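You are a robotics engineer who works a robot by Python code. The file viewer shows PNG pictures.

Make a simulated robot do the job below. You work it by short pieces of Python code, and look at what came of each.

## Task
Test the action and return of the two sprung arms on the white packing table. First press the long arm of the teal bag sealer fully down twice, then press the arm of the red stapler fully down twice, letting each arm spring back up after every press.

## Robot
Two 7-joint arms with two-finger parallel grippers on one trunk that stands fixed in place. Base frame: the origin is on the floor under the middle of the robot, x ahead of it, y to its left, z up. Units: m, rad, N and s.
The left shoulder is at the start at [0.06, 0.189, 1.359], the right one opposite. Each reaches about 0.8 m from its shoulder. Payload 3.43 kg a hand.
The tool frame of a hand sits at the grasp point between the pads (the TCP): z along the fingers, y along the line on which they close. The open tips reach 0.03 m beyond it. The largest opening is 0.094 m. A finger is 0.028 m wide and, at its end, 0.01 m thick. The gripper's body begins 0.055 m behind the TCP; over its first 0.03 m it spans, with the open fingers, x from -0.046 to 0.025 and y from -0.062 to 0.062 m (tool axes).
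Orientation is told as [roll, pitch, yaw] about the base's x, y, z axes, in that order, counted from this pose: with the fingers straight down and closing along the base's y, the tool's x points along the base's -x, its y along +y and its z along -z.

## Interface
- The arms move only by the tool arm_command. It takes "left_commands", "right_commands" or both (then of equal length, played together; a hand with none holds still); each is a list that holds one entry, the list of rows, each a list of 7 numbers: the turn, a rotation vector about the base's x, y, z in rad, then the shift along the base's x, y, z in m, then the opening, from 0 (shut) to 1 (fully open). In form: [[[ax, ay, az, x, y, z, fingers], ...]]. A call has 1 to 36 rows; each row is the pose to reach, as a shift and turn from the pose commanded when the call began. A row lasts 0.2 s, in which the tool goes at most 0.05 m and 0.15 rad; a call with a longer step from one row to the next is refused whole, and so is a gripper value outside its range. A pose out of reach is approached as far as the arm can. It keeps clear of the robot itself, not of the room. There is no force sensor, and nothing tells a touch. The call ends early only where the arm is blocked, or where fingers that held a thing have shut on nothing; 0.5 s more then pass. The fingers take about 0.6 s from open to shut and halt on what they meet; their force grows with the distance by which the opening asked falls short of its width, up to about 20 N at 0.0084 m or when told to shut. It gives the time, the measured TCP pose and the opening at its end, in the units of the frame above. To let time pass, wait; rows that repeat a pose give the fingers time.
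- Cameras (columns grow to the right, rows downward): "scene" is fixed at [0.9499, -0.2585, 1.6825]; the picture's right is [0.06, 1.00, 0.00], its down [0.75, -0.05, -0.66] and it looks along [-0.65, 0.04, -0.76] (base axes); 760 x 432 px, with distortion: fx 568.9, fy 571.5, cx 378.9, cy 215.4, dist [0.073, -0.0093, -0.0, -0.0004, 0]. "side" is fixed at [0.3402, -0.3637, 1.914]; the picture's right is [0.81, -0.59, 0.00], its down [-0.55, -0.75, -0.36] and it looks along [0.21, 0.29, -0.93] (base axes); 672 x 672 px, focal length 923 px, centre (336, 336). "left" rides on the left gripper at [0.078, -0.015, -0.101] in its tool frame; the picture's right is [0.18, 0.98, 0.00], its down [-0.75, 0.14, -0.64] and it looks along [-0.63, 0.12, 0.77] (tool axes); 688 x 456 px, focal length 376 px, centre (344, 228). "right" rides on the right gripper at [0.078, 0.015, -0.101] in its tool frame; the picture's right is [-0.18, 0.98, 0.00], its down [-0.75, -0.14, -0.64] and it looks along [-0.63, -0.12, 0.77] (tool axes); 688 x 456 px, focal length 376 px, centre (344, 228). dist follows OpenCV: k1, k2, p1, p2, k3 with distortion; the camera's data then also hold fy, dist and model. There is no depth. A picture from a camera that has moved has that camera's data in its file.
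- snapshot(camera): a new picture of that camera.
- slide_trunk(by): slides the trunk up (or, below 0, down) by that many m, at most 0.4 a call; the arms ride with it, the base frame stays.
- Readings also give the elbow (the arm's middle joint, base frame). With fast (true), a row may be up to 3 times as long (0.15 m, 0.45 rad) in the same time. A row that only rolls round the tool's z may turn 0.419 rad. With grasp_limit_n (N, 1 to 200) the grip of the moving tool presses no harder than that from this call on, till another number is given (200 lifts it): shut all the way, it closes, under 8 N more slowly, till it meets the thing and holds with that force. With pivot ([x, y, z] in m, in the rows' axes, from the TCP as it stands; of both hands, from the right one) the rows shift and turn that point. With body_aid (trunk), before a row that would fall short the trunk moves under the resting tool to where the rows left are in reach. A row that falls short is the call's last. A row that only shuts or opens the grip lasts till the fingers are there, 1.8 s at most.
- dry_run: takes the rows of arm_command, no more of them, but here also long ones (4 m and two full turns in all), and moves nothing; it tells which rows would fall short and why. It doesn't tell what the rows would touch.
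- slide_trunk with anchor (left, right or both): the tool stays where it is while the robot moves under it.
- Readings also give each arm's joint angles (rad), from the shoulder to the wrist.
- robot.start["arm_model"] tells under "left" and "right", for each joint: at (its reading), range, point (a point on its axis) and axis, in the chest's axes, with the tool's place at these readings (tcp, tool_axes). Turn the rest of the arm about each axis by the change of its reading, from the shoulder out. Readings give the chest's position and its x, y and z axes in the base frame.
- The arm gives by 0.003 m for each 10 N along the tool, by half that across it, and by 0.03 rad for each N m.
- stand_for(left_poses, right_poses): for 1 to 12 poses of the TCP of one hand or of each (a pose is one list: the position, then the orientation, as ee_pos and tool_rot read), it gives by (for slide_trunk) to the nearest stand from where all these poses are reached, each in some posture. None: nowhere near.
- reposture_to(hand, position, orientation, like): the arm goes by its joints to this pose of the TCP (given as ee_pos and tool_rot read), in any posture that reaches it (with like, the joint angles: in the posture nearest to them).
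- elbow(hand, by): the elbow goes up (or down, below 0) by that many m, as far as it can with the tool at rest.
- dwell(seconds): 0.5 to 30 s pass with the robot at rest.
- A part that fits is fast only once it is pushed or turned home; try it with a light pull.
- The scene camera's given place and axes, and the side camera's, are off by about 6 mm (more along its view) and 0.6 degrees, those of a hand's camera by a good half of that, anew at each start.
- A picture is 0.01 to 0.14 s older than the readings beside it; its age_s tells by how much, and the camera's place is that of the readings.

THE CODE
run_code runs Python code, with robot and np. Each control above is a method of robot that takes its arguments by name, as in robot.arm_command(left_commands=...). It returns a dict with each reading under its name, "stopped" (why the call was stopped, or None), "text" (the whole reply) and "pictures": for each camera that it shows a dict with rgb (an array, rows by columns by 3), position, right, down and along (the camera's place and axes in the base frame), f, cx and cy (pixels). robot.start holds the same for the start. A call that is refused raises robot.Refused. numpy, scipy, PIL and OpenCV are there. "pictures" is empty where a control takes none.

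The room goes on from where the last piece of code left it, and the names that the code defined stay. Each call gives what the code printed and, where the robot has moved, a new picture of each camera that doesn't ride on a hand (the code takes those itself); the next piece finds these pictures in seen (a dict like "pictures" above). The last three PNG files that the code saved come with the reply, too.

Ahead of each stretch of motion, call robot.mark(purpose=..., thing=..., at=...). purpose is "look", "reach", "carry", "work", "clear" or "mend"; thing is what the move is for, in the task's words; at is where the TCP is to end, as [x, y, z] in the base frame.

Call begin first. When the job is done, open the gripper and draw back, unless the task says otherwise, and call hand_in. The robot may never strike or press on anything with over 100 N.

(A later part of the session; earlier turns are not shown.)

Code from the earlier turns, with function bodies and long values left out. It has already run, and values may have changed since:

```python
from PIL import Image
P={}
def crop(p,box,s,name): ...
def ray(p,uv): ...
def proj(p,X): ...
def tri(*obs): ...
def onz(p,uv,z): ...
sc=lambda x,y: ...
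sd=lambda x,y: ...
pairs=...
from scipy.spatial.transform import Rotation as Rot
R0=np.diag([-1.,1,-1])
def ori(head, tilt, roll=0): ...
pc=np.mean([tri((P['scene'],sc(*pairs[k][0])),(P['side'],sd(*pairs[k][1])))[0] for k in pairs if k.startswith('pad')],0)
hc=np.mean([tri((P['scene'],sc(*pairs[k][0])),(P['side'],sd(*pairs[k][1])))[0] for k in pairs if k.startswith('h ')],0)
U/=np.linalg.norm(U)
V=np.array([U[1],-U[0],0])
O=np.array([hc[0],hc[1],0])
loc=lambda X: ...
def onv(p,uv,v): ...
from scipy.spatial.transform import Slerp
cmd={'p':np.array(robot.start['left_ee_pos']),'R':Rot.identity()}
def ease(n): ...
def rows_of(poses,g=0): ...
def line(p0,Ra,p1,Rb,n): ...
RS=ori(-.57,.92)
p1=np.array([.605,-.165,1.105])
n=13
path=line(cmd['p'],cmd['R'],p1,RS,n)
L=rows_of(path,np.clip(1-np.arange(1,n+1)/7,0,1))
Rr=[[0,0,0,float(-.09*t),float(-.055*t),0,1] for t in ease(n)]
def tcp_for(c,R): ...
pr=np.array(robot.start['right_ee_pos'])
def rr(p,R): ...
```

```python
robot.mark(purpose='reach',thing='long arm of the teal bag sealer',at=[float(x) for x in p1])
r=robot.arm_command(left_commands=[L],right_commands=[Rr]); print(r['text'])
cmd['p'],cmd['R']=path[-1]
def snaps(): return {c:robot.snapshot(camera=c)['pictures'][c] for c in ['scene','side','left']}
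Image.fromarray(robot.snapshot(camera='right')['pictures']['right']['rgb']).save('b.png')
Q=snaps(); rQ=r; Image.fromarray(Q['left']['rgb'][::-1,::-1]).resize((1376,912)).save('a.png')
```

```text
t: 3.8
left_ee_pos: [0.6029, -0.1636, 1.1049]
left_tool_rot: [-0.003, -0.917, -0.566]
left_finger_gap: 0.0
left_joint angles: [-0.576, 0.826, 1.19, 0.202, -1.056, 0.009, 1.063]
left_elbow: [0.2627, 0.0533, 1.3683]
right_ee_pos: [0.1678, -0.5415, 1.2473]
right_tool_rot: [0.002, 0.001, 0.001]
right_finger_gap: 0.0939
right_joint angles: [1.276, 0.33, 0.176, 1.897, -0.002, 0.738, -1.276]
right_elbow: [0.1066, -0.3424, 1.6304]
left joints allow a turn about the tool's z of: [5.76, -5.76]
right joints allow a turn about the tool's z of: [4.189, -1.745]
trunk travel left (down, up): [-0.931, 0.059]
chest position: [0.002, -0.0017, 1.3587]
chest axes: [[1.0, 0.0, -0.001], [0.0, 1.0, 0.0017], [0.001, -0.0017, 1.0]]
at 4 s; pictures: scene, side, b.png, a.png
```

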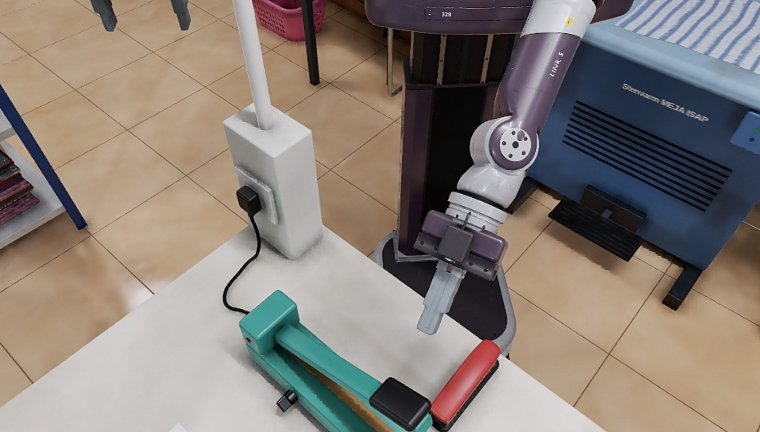

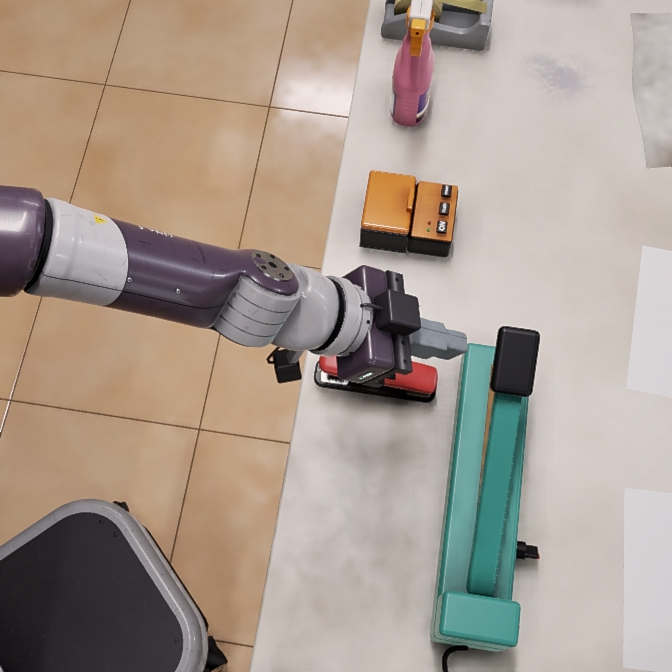

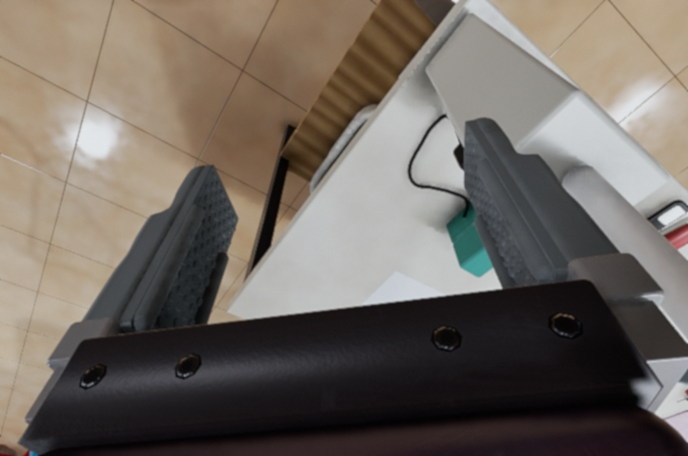

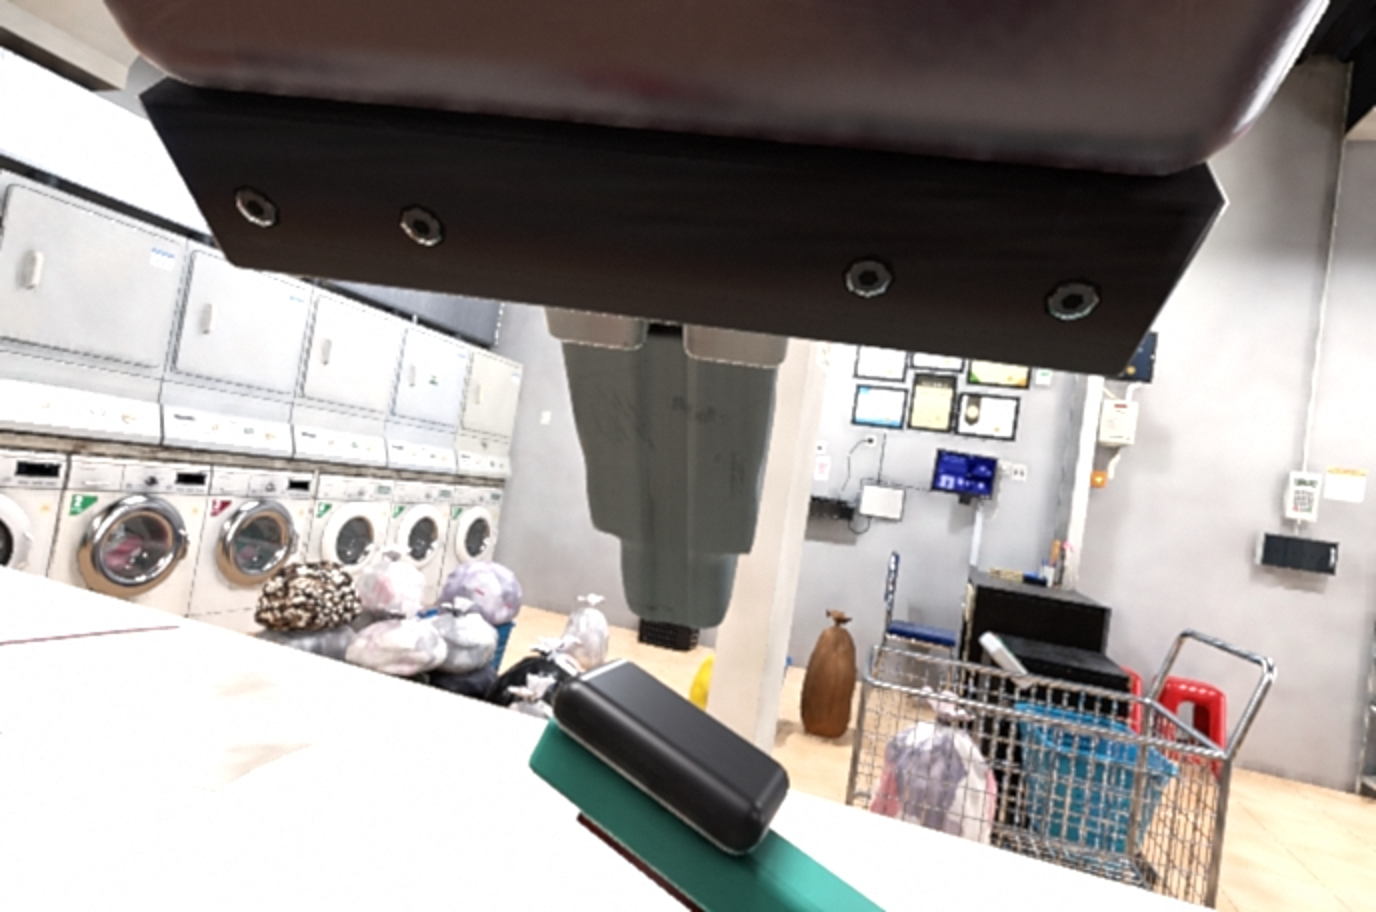

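```python
r=robot.slide_trunk(by=-.2,anchor='left'); print(r['text'])
Q2=snaps(); rQ2=r
def hand(p,name): Image.fromarray(p['rgb'][::-1,::-1]).resize((1376,912),Image.BICUBIC).save(name)
hand(Q2['left'],'a.png')
crop(Q2['scene'],(350,282,510,432),6,'b.png')
crop(Q2['side'],(400,300,560,420),6,'c.png')
```

```text
t: 9.4
left_ee_pos: [0.6035, -0.1628, 1.1068]
left_tool_rot: [-0.003, -0.917, -0.566]
left_finger_gap: 0.0
left_joint angles: [-0.576, 0.572, 0.565, 1.075, -0.686, 0.01, 0.693]
left_elbow: [0.2629, 0.0552, 1.3687]
right_ee_pos: [0.1682, -0.5412, 1.0722]
right_tool_rot: [0.002, 0.001, 0.001]
right_finger_gap: 0.0939
right_joint angles: [1.276, 0.209, 0.466, 1.73, -0.002, 0.737, -1.276]
right_elbow: [0.1043, -0.3402, 1.4574]
right hand out of reach, approached as far as the arm can: row 1
trunk travel left (down, up): [-0.771, 0.219]
chest position: [0.0, -0.0027, 1.1983]
chest axes: [[1.0, 0.0, -0.0011], [0.0, 1.0, 0.0018], [0.0011, -0.0018, 1.0]]
at 9 s; pictures: scene, side, a.png, b.png, c.png
```

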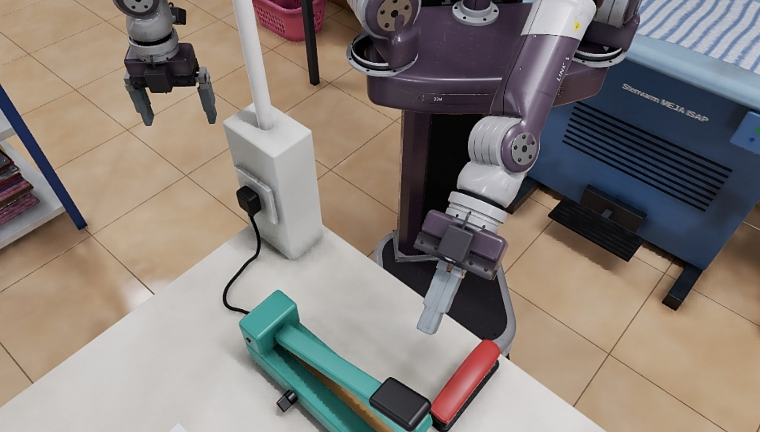

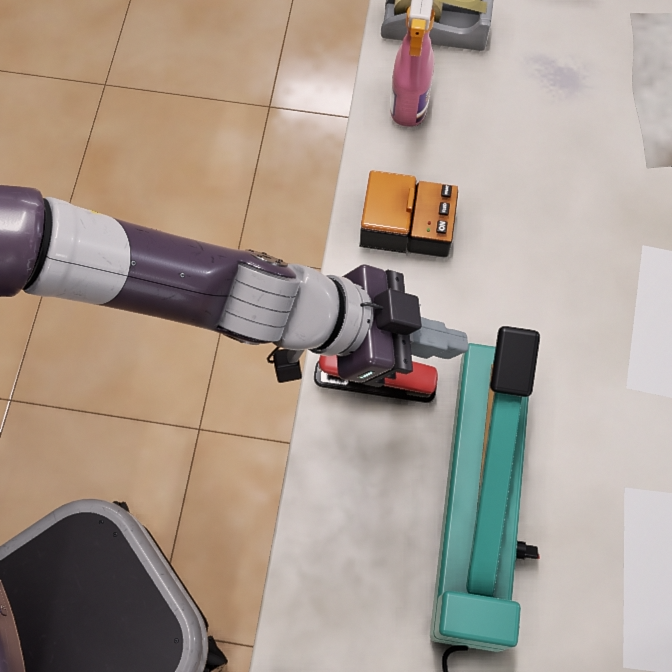

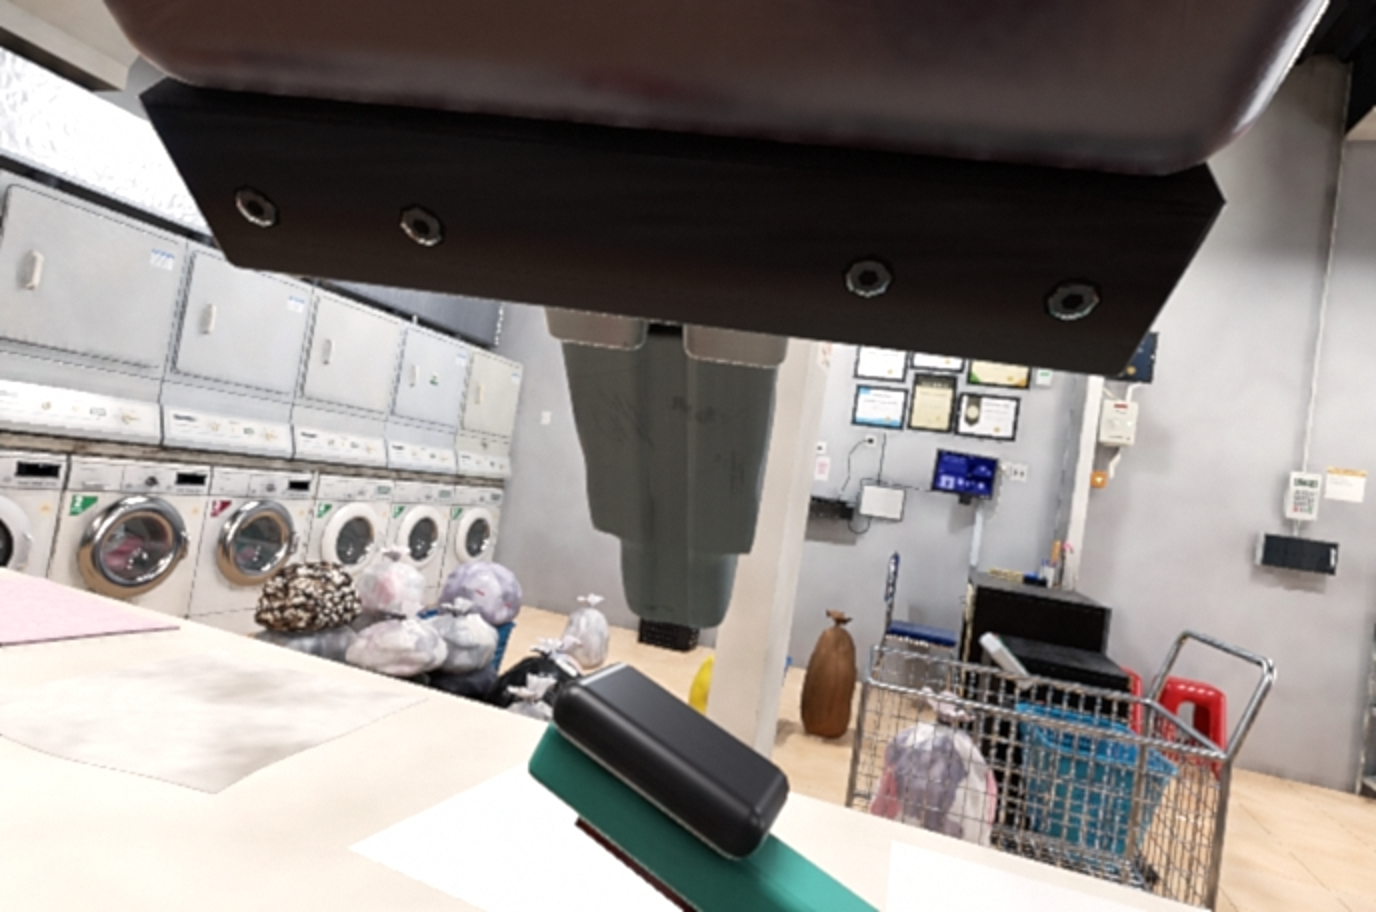

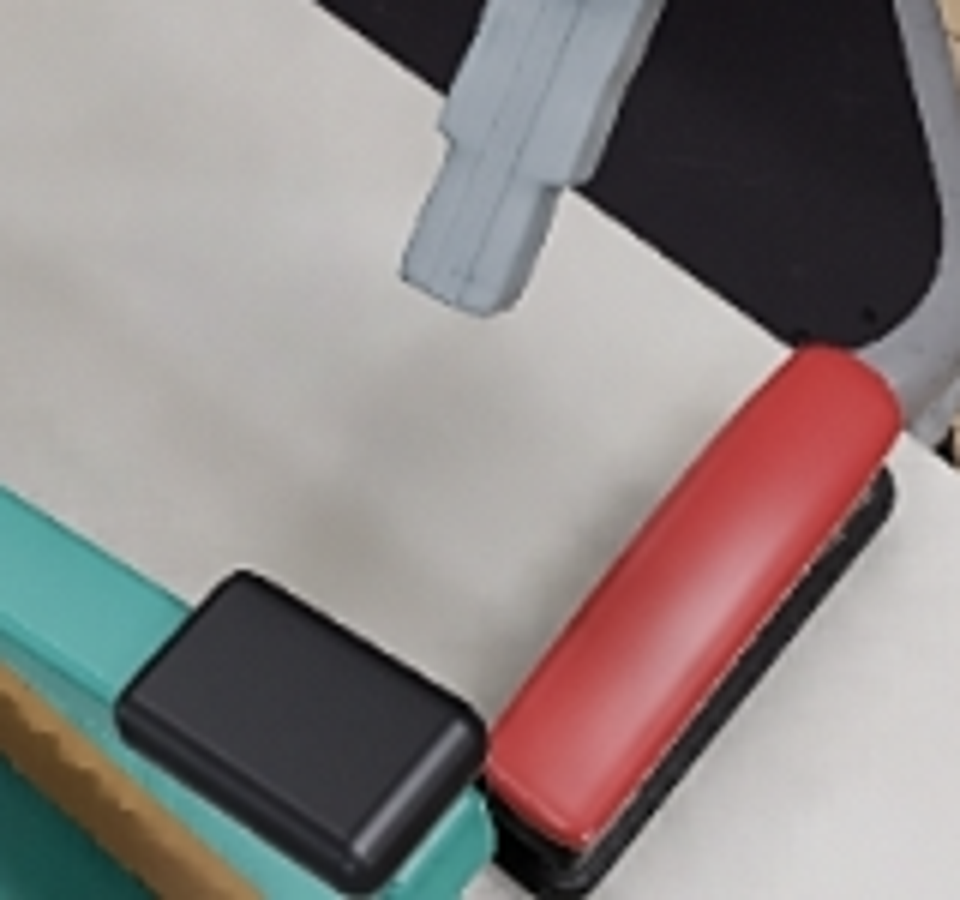

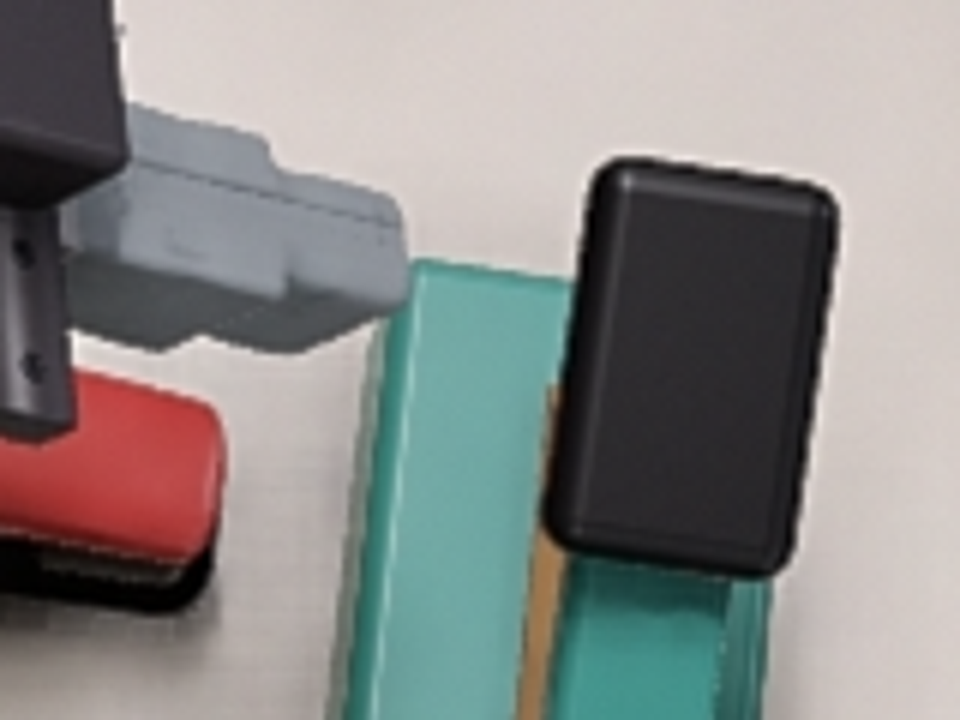

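```python
from scipy.optimize import least_squares
def toolpt(r,v,h='left'): return np.array(r[h+'_ee_pos'])+Rot.from_euler('xyz',r[h+'_tool_rot']).apply(R0@np.array(v))
hl=lambda x,y:(688-x/2,456-y/2)
s6=lambda x,y:(350+x/6,282+y/6); d6=lambda x,y:(400+x/6,300+y/6)
print(toolpt(rQ2,[-.014,0,.03]),tri((Q2['scene'],s6(452,290)),(Q2['side'],d6(403,245))))
print(proj(Q2['left'],toolpt(rQ2,[.014,0,.03])),hl(677,624))
pts={'er':[('scene',Q2,s6(462,718)),('side',Q2,d6(622,185)),('left',Q2,hl(586,686))],
'ef':[('scene',Q2,s6(352,848)),('side',Q2,d6(818,208)),('left',Q2,hl(628,668))],
'hf':[('scene',Q2,s6(135,700)),('side',Q2,d6(775,555)),('left',Q2,hl(779,768))],
'hr':[('scene',Q2,s6(243,580)),('side',Q2,d6(577,528)),('left',Q2,hl(754,800))]}
known=[('scene',Q2,s6(452,290),toolpt(rQ2,[-.014,0,.03])),('side',Q2,d6(403,245),toolpt(rQ2,[-.014,0,.03])),('left',Q2,hl(677,624),toolpt(rQ2,[.0135,0,.0295])),
('scene',P,(532.1,162.9),toolpt(robot.start,[-.014,-.052,.03])),('scene',P,(611.7,159.7),toolpt(robot.start,[-.014,.052,.03])),('side',P,(176,317),toolpt(robot.start,[0,-.056,.03])),
('scene',P,(80+196/3.5,240/3.5),toolpt(robot.start,[-.014,-.052,.03],'right')),('scene',P,(80+472/3.5,236/3.5),toolpt(robot.start,[-.014,.052,.03],'right'))]
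cams=['scene','side','left']
def adj(p,x):
    M=np.array([p['right'],p['down'],p['along']]).T; q=dict(p); q['position']=p['position']+M@x[:3]
    M=M@Rot.from_rotvec(x[3:]).as_matrix(); q['right'],q['down'],q['along']=M.T; return q
def res(x):
    c={k:x[6*i:6*i+6] for i,k in enumerate(cams)};o=[]
    for k in cams: o+=list(c[k]/(np.array([.004,.004,.006,.007,.007,.007])*(.55 if k=='left' else 1)))
    for k,S,uv,X in known: o+=list(proj(adj(S[k],c[k]),X)[0]-uv)
    for j,(n,ob) in enumerate(pts.items()):
        for k,S,uv in ob: o+=list((proj(adj(S[k],c[k]),x[18+3*j:21+3*j])[0]-uv)/(2 if k=='left' else 1))
    return np.array(o)
x0=np.r_[np.zeros(18),np.concatenate([tri(*[(S[k],uv) for k,S,uv in ob])[0] for ob in pts.values()])]
s=least_squares(res,x0,x_scale=.005);print(x0[18:].reshape(-1,3));print(s.x[:18].reshape(3,6),s.x[18:].reshape(-1,3),s.fun.round(1))
CAL={k:s.x[6*i:6*i+6] for i,k in enumerate(cams)}
C=lambda S,k:adj(S[k],CAL[k])
pc=s.x[18:].reshape(-1,3).mean(0)
T={k:tri((C(P,'scene'),sc(*a)),(C(P,'side'),sd(*b))) for k,(a,b) in pairs.items()}
for k in T: print(k,*T[k])
hc=np.mean([T[k][0] for k in T if k.startswith('h ')],0)
U=pc-hc;U[2]=0;U/=np.linalg.norm(U);V=np.array([U[1],-U[0],0]);O=np.array([hc[0],hc[1],0])
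print(pc,hc,U,loc(pc))
print('strip',[onv(C(P,'left'),(a[0]/3,a[1]/3),0) for a in [(0,350),(360,620)]])
print('arm low near edge',[onv(C(P,'left'),(a[0]/3,a[1]/3),-.015) for a in [(0,447),(248,735)]])
print('rubber low',[onv(C(Q2,'left'),hl(*a),-.006) for a in [(575,827),(685,911)]],'arm end',onv(C(Q2,'left'),hl(528,775),-.015))
```

```text
[ 0.6307 -0.1802  1.0997] (array([ 0.6243, -0.1846,  1.1016]), array([0.0002, 0.0002]))
[[354.364  134.1729]] (349.5, 144.0)
[[ 0.683  -0.1846  1.0468]
 [ 0.7067 -0.2073  1.046 ]
 [ 0.6691 -0.246   1.0274]
 [ 0.6457 -0.2229  1.0288]]
[[ 0.0019  0.0027 -0.0023 -0.0031  0.0045 -0.0023]
 [-0.0004 -0.0011 -0.0041  0.0061  0.0018 -0.0035]
 [ 0.0016 -0.0016 -0.0053  0.0016 -0.0004 -0.0008]] [[ 0.6885 -0.1809  1.0436]
 [ 0.7122 -0.2039  1.0432]
 [ 0.6737 -0.2431  1.0239]
 [ 0.6501 -0.2197  1.0252]] [ 0.5  0.7 -0.4 -0.4  0.6 -0.3 -0.1 -0.3 -0.7  0.9  0.3 -0.5  0.7 -0.7
 -1.6  0.4 -0.1 -0.2 -0.5  1.2  0.   0.6  0.6  0.1 -0.1  0.  -0.4 -0.6
 -0.6  0.1  0.3  0.1  0.3 -0.6  0.  -0.4  0.5  0.2  0.5 -0.1  0.6  0.2
  0.1  0.7  0.1  0.4 -0.   0.4 -0.3 -0.6 -0.8 -0.1  0.  -0.2  0.4 -1.2
 -1.  -0.7]
pad hr [ 0.6478 -0.2201  1.0209] [0.0009 0.0009]
pad hf [ 0.6738 -0.2455  1.0231] [0. 0.]
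pad ef [ 0.7149 -0.203   1.0458] [0.0005 0.0005]
pad er [ 0.6904 -0.1771  1.0399] [0.0004 0.0004]
h br [ 0.4655 -0.3754  0.9512] [0.0004 0.0004]
h bf [ 0.5189 -0.4262  0.9539] [0.0008 0.0008]
h ff [ 0.5448 -0.3989  0.9551] [0.0001 0.0001]
h fr [ 0.4936 -0.3482  0.9539] [0.0004 0.0004]
knob red [ 0.6125 -0.3769  0.8786] [0.0006 0.0006]
st nose [ 0.5494 -0.054   0.9066] [0.0002 0.0002]
st back [ 0.6455 -0.1488  0.8879] [0.0002 0.0002]
st back near [ 0.6346 -0.1578  0.8879] [0.0012 0.0012]
st back far [ 0.6542 -0.1392  0.8886] [0.0001 0.0001]
[ 0.6811 -0.2119  1.034 ] [ 0.5057 -0.3871  0.9535] [0.7074 0.7068 0.    ] [ 0.248 -0.     1.034]
strip [array([0.0896, 0.    , 0.897 ]), array([ 0.2403, -0.    ,  0.8963])]
arm low near edge [array([ 0.1158, -0.015 ,  0.9468]), array([ 0.2311, -0.015 ,  0.9888])]
rubber low [array([ 0.276 , -0.006 ,  0.9989]), array([ 0.2387, -0.006 ,  0.986 ])] arm end [ 0.2895 -0.015   1.0138]
at 9 s; pictures: none, as the robot has not moved
```

```python
cmd['p']=np.array(rQ2['left_ee_pos']); cmd['R']=Rot.from_euler('xyz',rQ2['left_tool_rot'])
def tcp_for(c,R): return np.array(c)-R.apply(R0@np.array([.0135,0,.0295]))
hu,hz=-.005,.915; rad=np.hypot(.248-hu,1.034-hz)
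def arc(z): return O+U*(hu+np.sqrt(rad**2-(min(z,1.04)-hz)**2))+[0,0,z]
for tilt in [.92,.96,1.0,1.04]:
    R=ori(-.57,tilt)
    ps=[(tcp_for(arc(z),R),R) for z in [1.06,1.03,1.0,.97,.94,.93,.92]]
    print(tilt,robot.dry_run(left_commands=[rows_of(ps)])['text'],[round(float(np.linalg.norm(q-.205*R.apply([0,0,-1])-[.0585,.188,1.1983])),3) for q,_ in ps])
```

```text
0.92 every row is in reach [0.561, 0.562, 0.566, 0.572, 0.577, 0.579, 0.582]
0.96 every row is in reach [0.555, 0.557, 0.561, 0.567, 0.573, 0.575, 0.577]
1.0 every row is in reach [0.549, 0.551, 0.556, 0.562, 0.569, 0.571, 0.574]
1.04 every row is in reach [0.544, 0.546, 0.552, 0.558, 0.565, 0.568, 0.57]
at 9 s; pictures: scene, side
```

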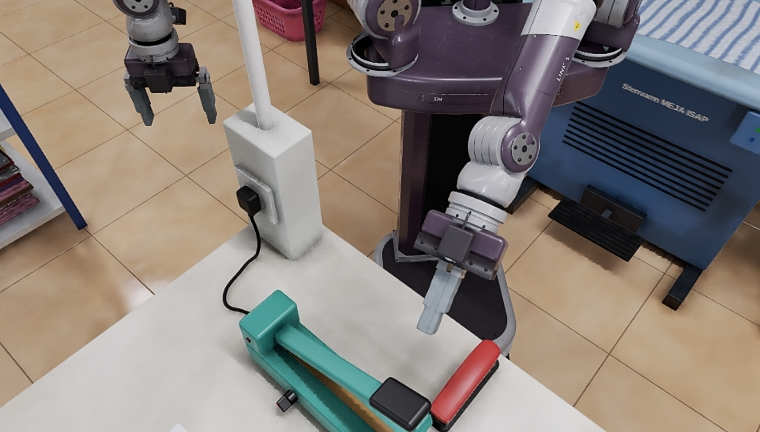

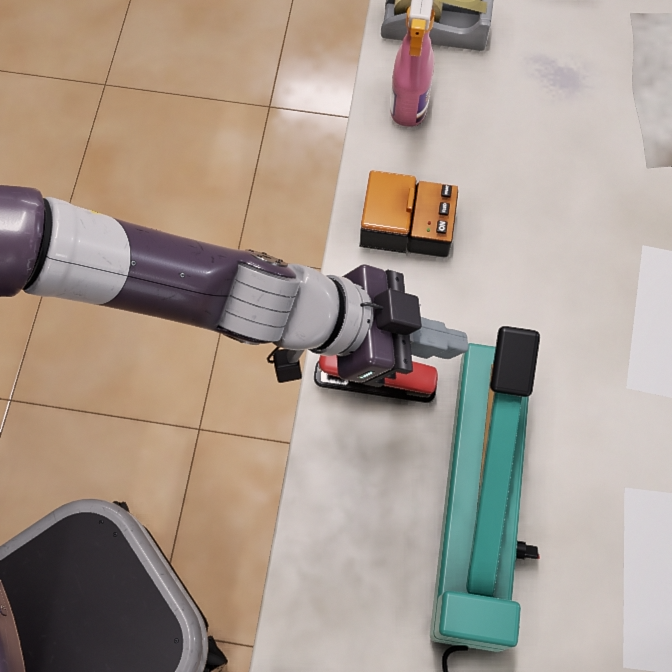

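```python
RS=ori(-.57,.96)
def go(poses,g=0):
    r=robot.arm_command(left_commands=[rows_of(poses,g)])
    cmd['p'],cmd['R']=poses[-1]
    d=np.array(r['left_ee_pos'])-cmd['p']
    print('t',r['t'],'stopped',r['stopped'],'tip',toolpt(r,[.0135,0,.0295]),'dev',d,'rot',(Rot.from_euler('xyz',r['left_tool_rot'])*cmd['R'].inv()).as_rotvec(),r['left_joint angles'],r['chest position'])
    return r
hov=tcp_for(arc(1.055),RS)
robot.mark(purpose='reach',thing='long arm of the teal bag sealer',at=hov.tolist())
pa=line(cmd['p'],cmd['R'],hov,RS,5)
pa=[(p+[0,0,.008*np.sin(np.pi*t)],R) for (p,R),t in zip(pa,ease(5))]
r=go(pa); H=snaps(); rH=r; hand(H['left'],'a.png')
crop(H['scene'],(220,272,520,432),4,'b.png')
crop(H['side'],(400,280,560,420),6,'c.png')
```

```text
t 10.9 stopped None tip [ 0.6784 -0.2128  1.0557] dev [-0.0007  0.0011  0.0007] rot [0.0005 0.0008 0.005 ] [-0.579, 1.192, -0.18, 1.098, -0.18, 0.07, 0.187] [0.0004, -0.0029, 1.1983]
at 11 s; pictures: scene, side, a.png, b.png, c.png
```

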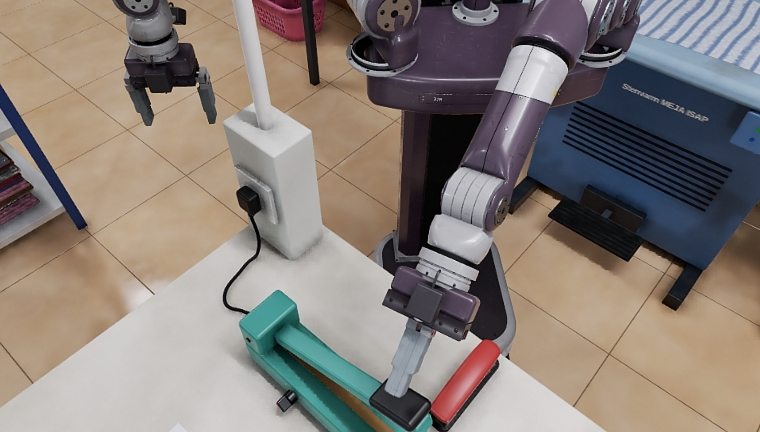

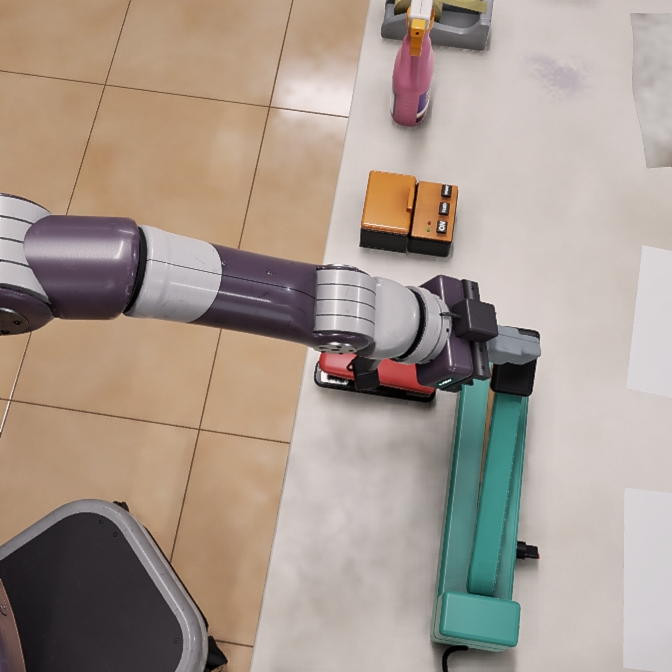

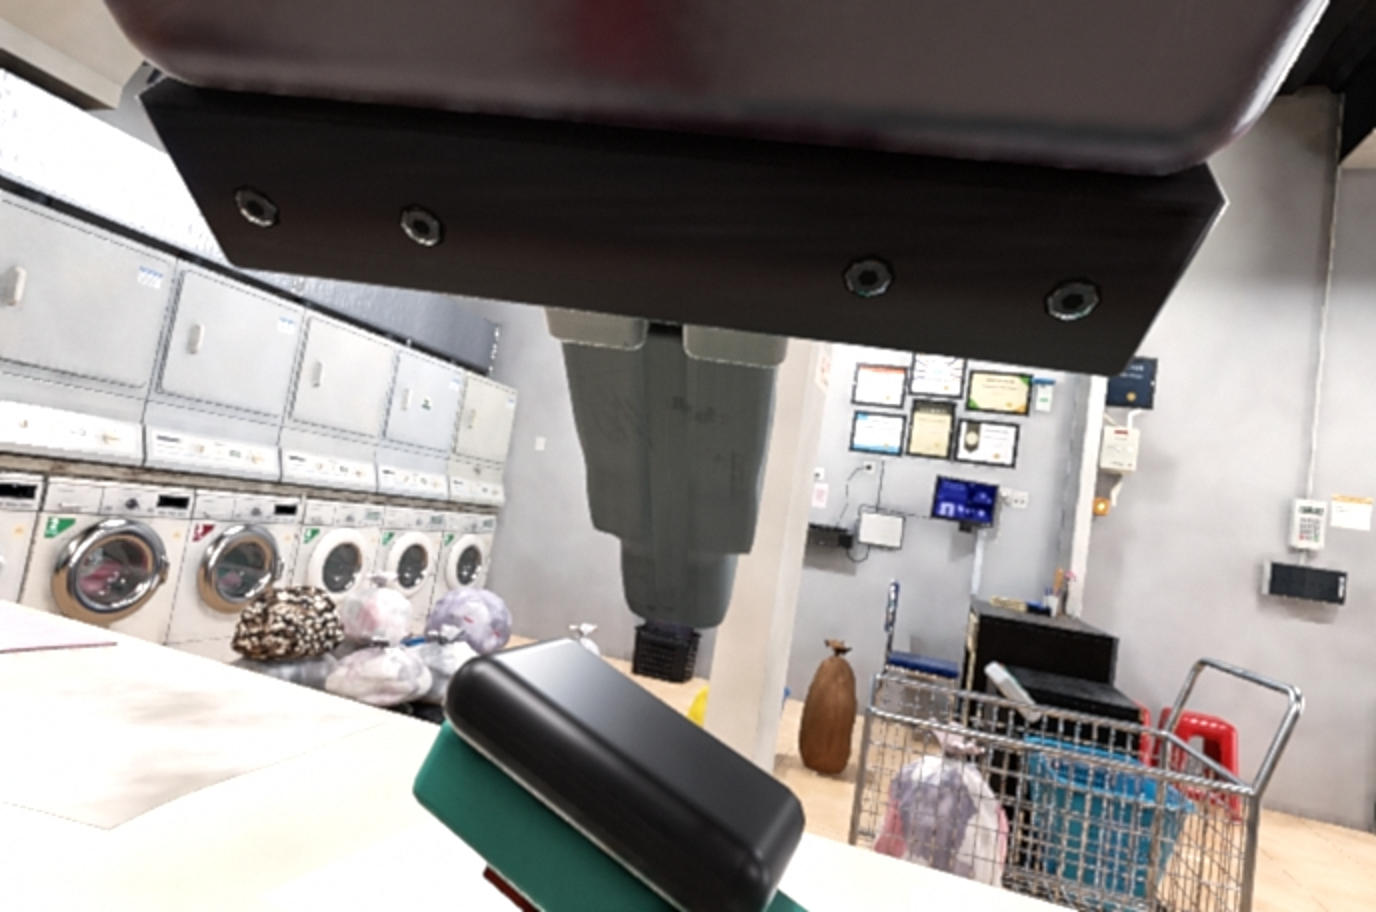

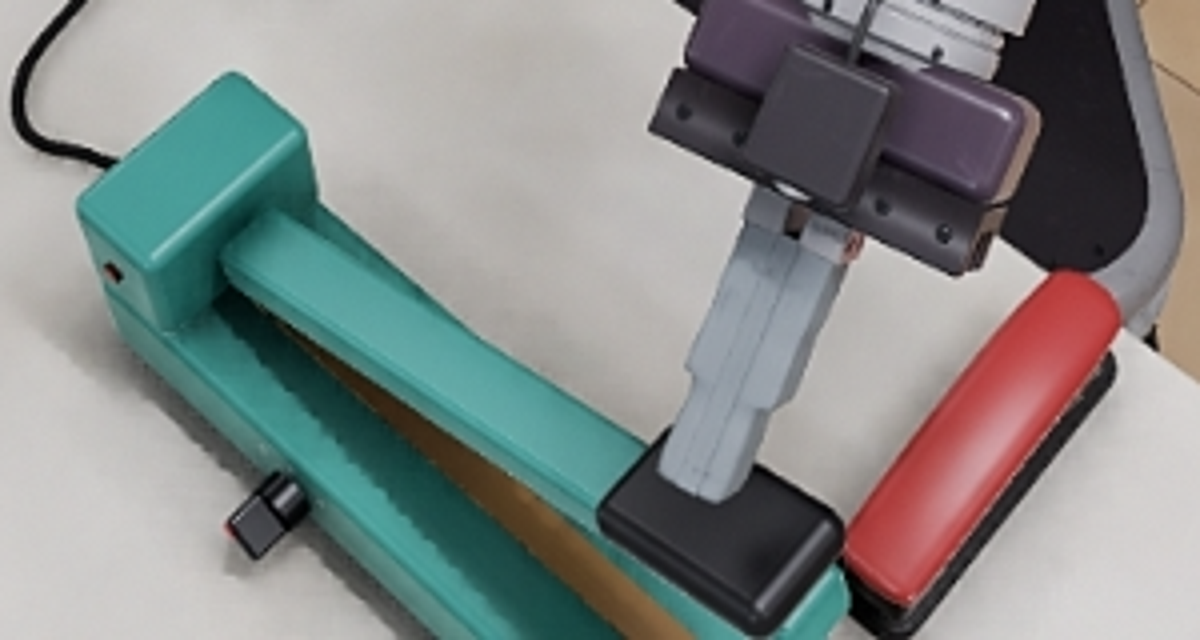

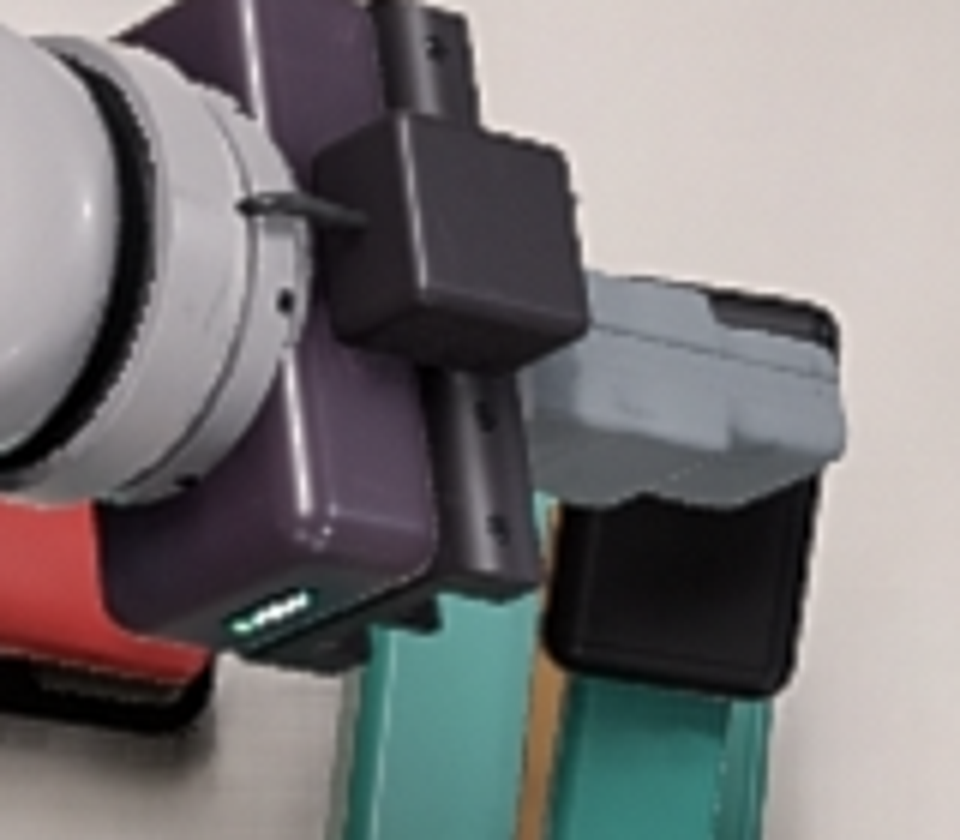

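```python
def sealer(z0,z1,n): return [(tcp_for(arc(z0+(z1-z0)*t),RS),RS) for t in ease(n)]
pa=sealer(1.055,.938,8)
robot.mark(purpose='work',thing='long arm of the teal bag sealer',at=pa[-1][0].tolist())
r=go(pa); D1=snaps(); rD1=r; hand(D1['left'],'a.png')
crop(D1['scene'],(220,272,520,432),4,'b.png')
crop(D1['side'],(300,310,560,672),3,'c.png')
```

```text
t 13.3 stopped None tip [ 0.7007 -0.1939  0.9485] dev [ 0.0009 -0.      0.0102] rot [-0.0088 -0.0169  0.0045] [-0.527, 1.304, 0.291, 0.525, -2.51, -0.054, 2.491] [-0.0005, -0.0007, 1.1978]
at 13 s; pictures: scene, side, a.png, b.png, c.png
```

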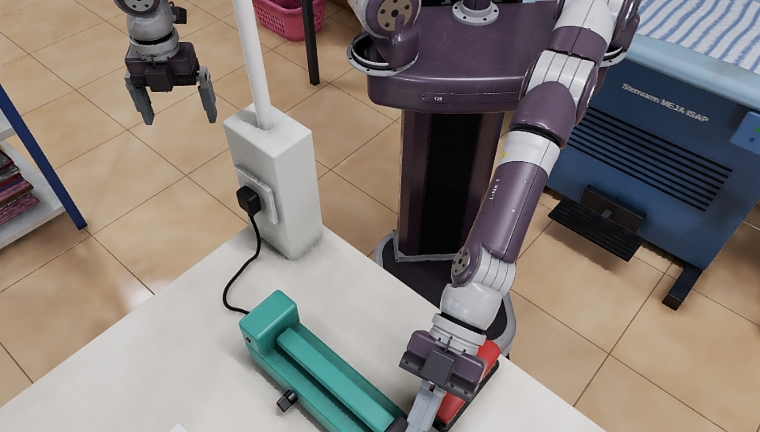

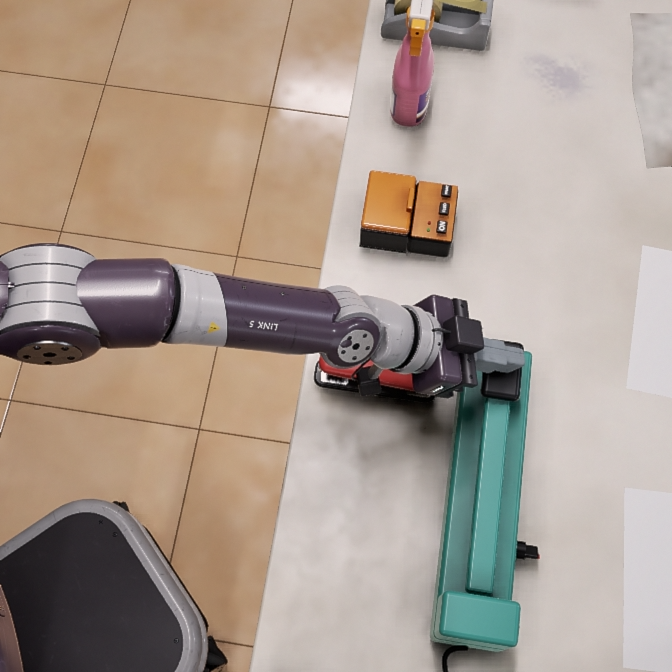

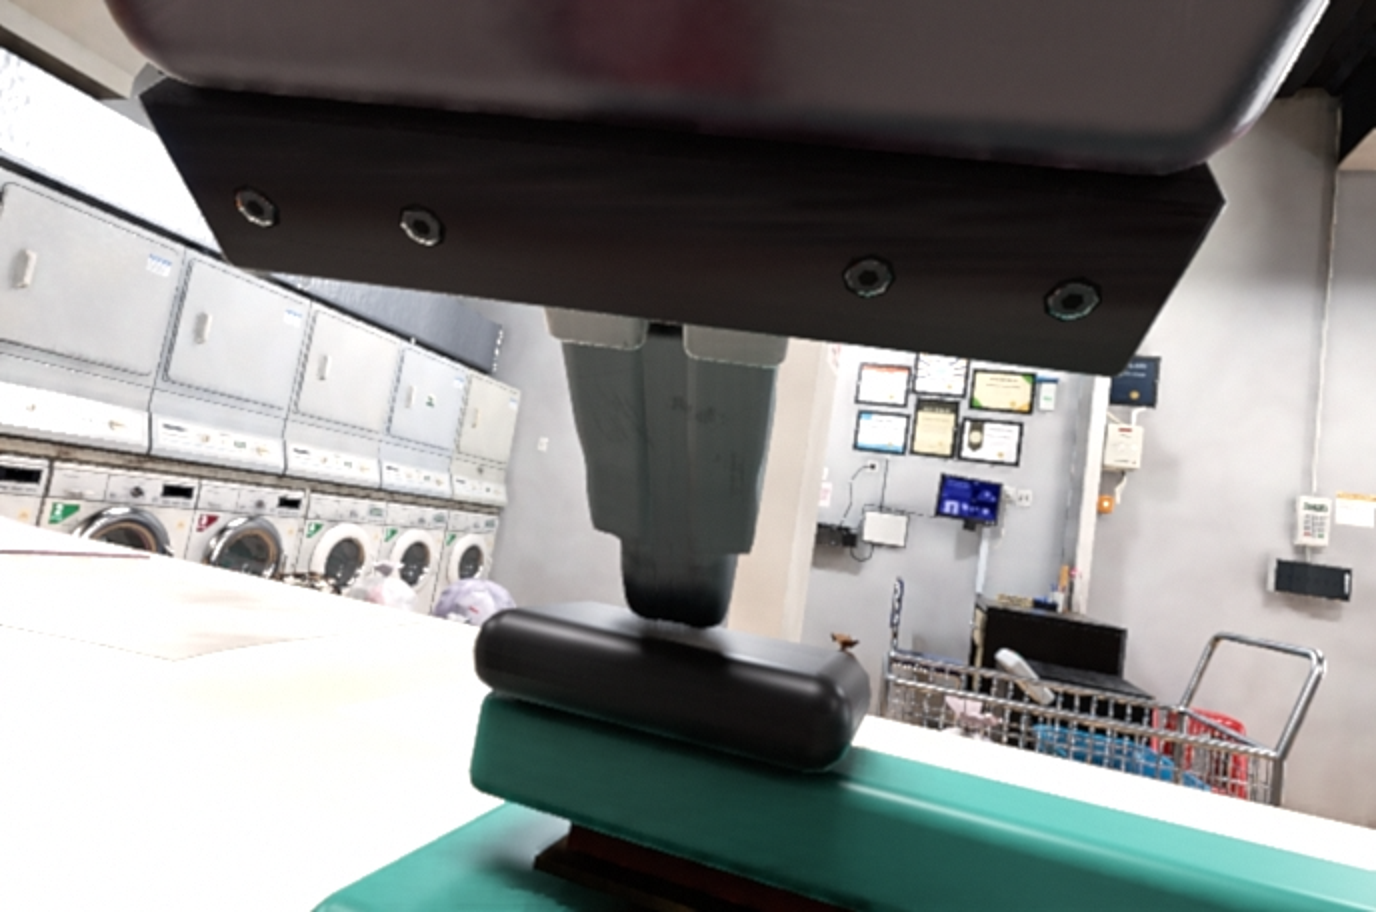

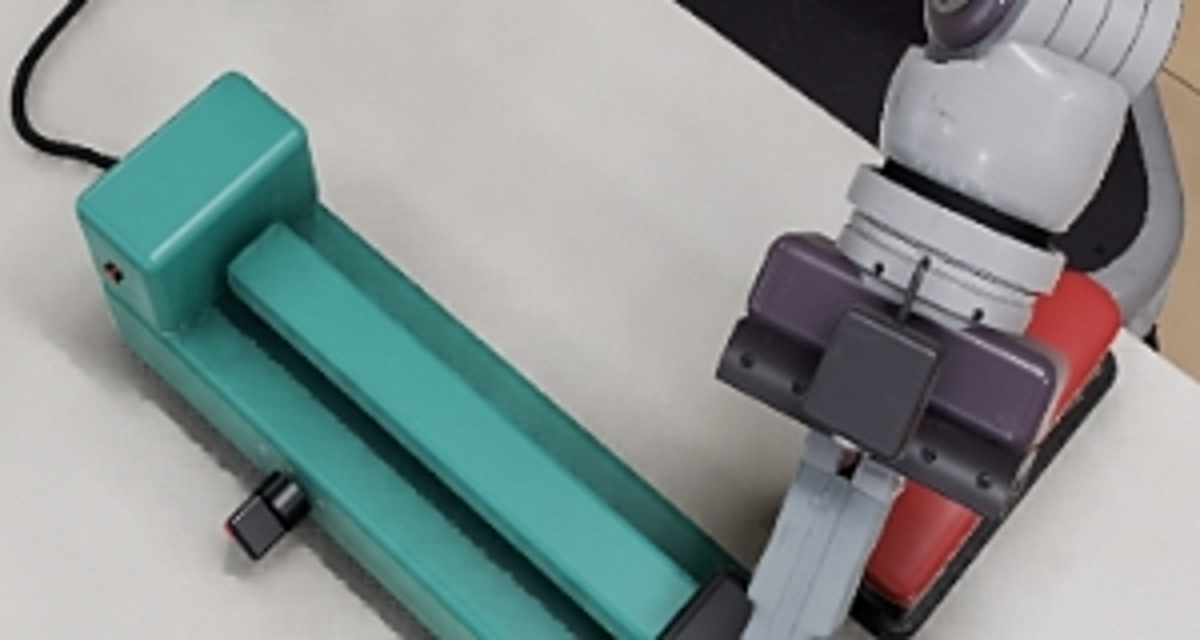

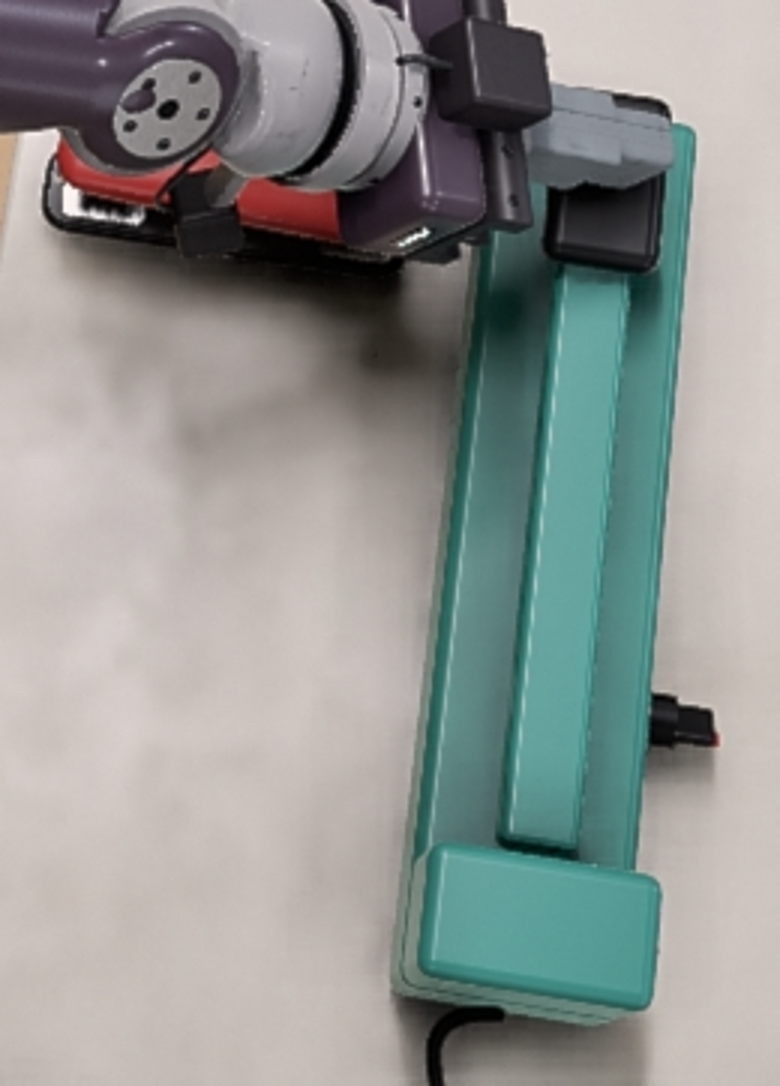

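```python
def zoom(p,box,s,name,gam=.5,flip=True):
    a=p['rgb'][::-1,::-1] if flip else p['rgb']
    a=(255*(a/255.)**gam).astype(np.uint8); crop({'rgb':a},box,s,name)
r=robot.snapshot(camera='left');print(r['text']); print(rD1['text'])
zoom(r['pictures']['left'],(220,356,440,456),6,'a.png')
for a,v in [((535,865),-.009),((540,855),-.009),((568,838),-.005),((572,822),-.005),((472,785),-.014)]: print(a,onv(C(D1,'left'),hl(*a),v))
```

```text
taken
t: 13.3
left_ee_pos: [0.6864, -0.1849, 0.9762]
left_tool_rot: [0.003, -0.979, -0.568]
left_finger_gap: 0.0
left_joint angles: [-0.527, 1.304, 0.291, 0.525, -2.51, -0.054, 2.491]
left_elbow: [0.3322, 0.0311, 1.2022]
right_ee_pos: [0.1661, -0.5409, 1.0728]
right_tool_rot: [0.002, 0.0, 0.001]
right_finger_gap: 0.0939
right_joint angles: [1.276, 0.222, 0.442, 1.745, -0.002, 0.733, -1.274]
right_elbow: [0.107, -0.3403, 1.4562]
left joints allow a turn about the tool's z of: [2.793, -5.411]
trunk travel left (down, up): [-0.771, 0.219]
chest position: [-0.0005, -0.0007, 1.1978]
chest axes: [[1.0, 0.0, 0.0006], [0.0, 1.0, 0.0013], [-0.0006, -0.0013, 1.0]]
(535, 865) [ 0.2923 -0.009   0.9002]
(540, 855) [ 0.2916 -0.009   0.9022]
(568, 838) [ 0.2884 -0.005   0.9048]
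(572, 822) [ 0.2881 -0.005   0.9078]
(472, 785) [ 0.3052 -0.014   0.9126]
at 13 s; pictures: a.png
```

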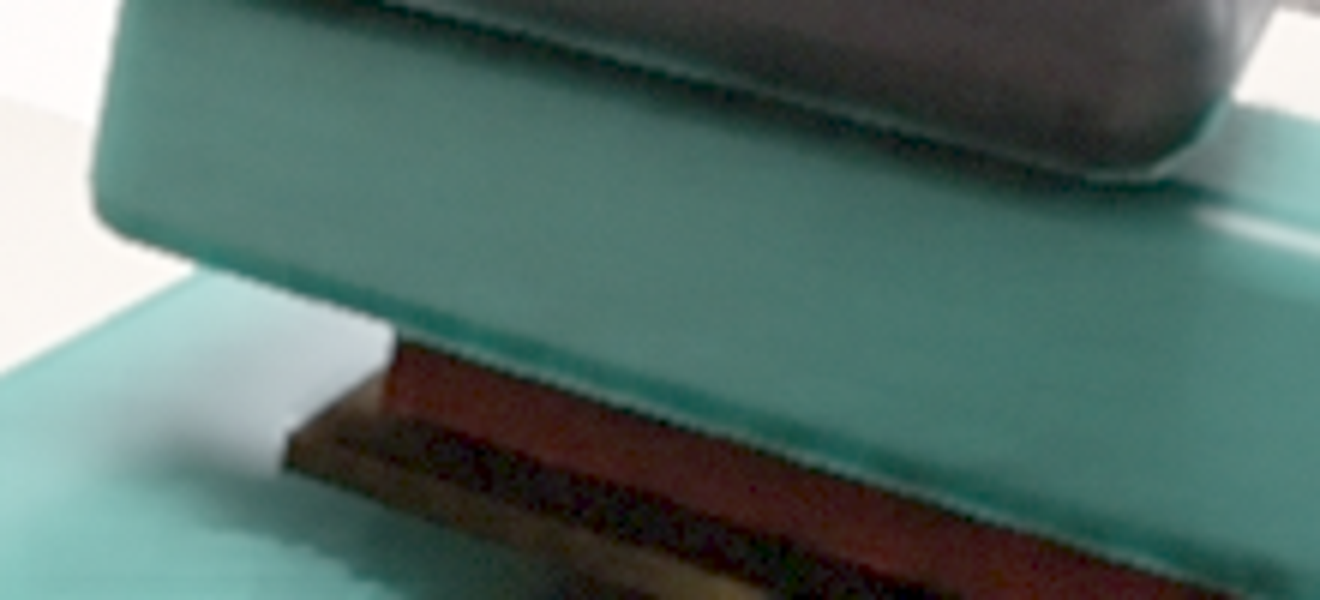

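```python
pa=[(tcp_for(arc(.935),RS),RS)]
robot.mark(purpose='work',thing='long arm of the teal bag sealer',at=pa[-1][0].tolist())
r=go(pa); D1b=snaps(); rD1b=r
zoom(D1b['left'],(220,356,440,456),6,'a.png')
crop(D1b['scene'],(220,272,520,432),4,'b.png')
```

```text
t 13.8 stopped None tip [ 0.7014 -0.1944  0.9486] dev [ 0.0013 -0.0006  0.0131] rot [-0.0121 -0.0231  0.0083] [-0.527, 1.311, 0.288, 0.518, -2.508, -0.049, 2.489] [-0.0013, -0.001, 1.1975]
at 14 s; pictures: scene, side, a.png, b.png
```

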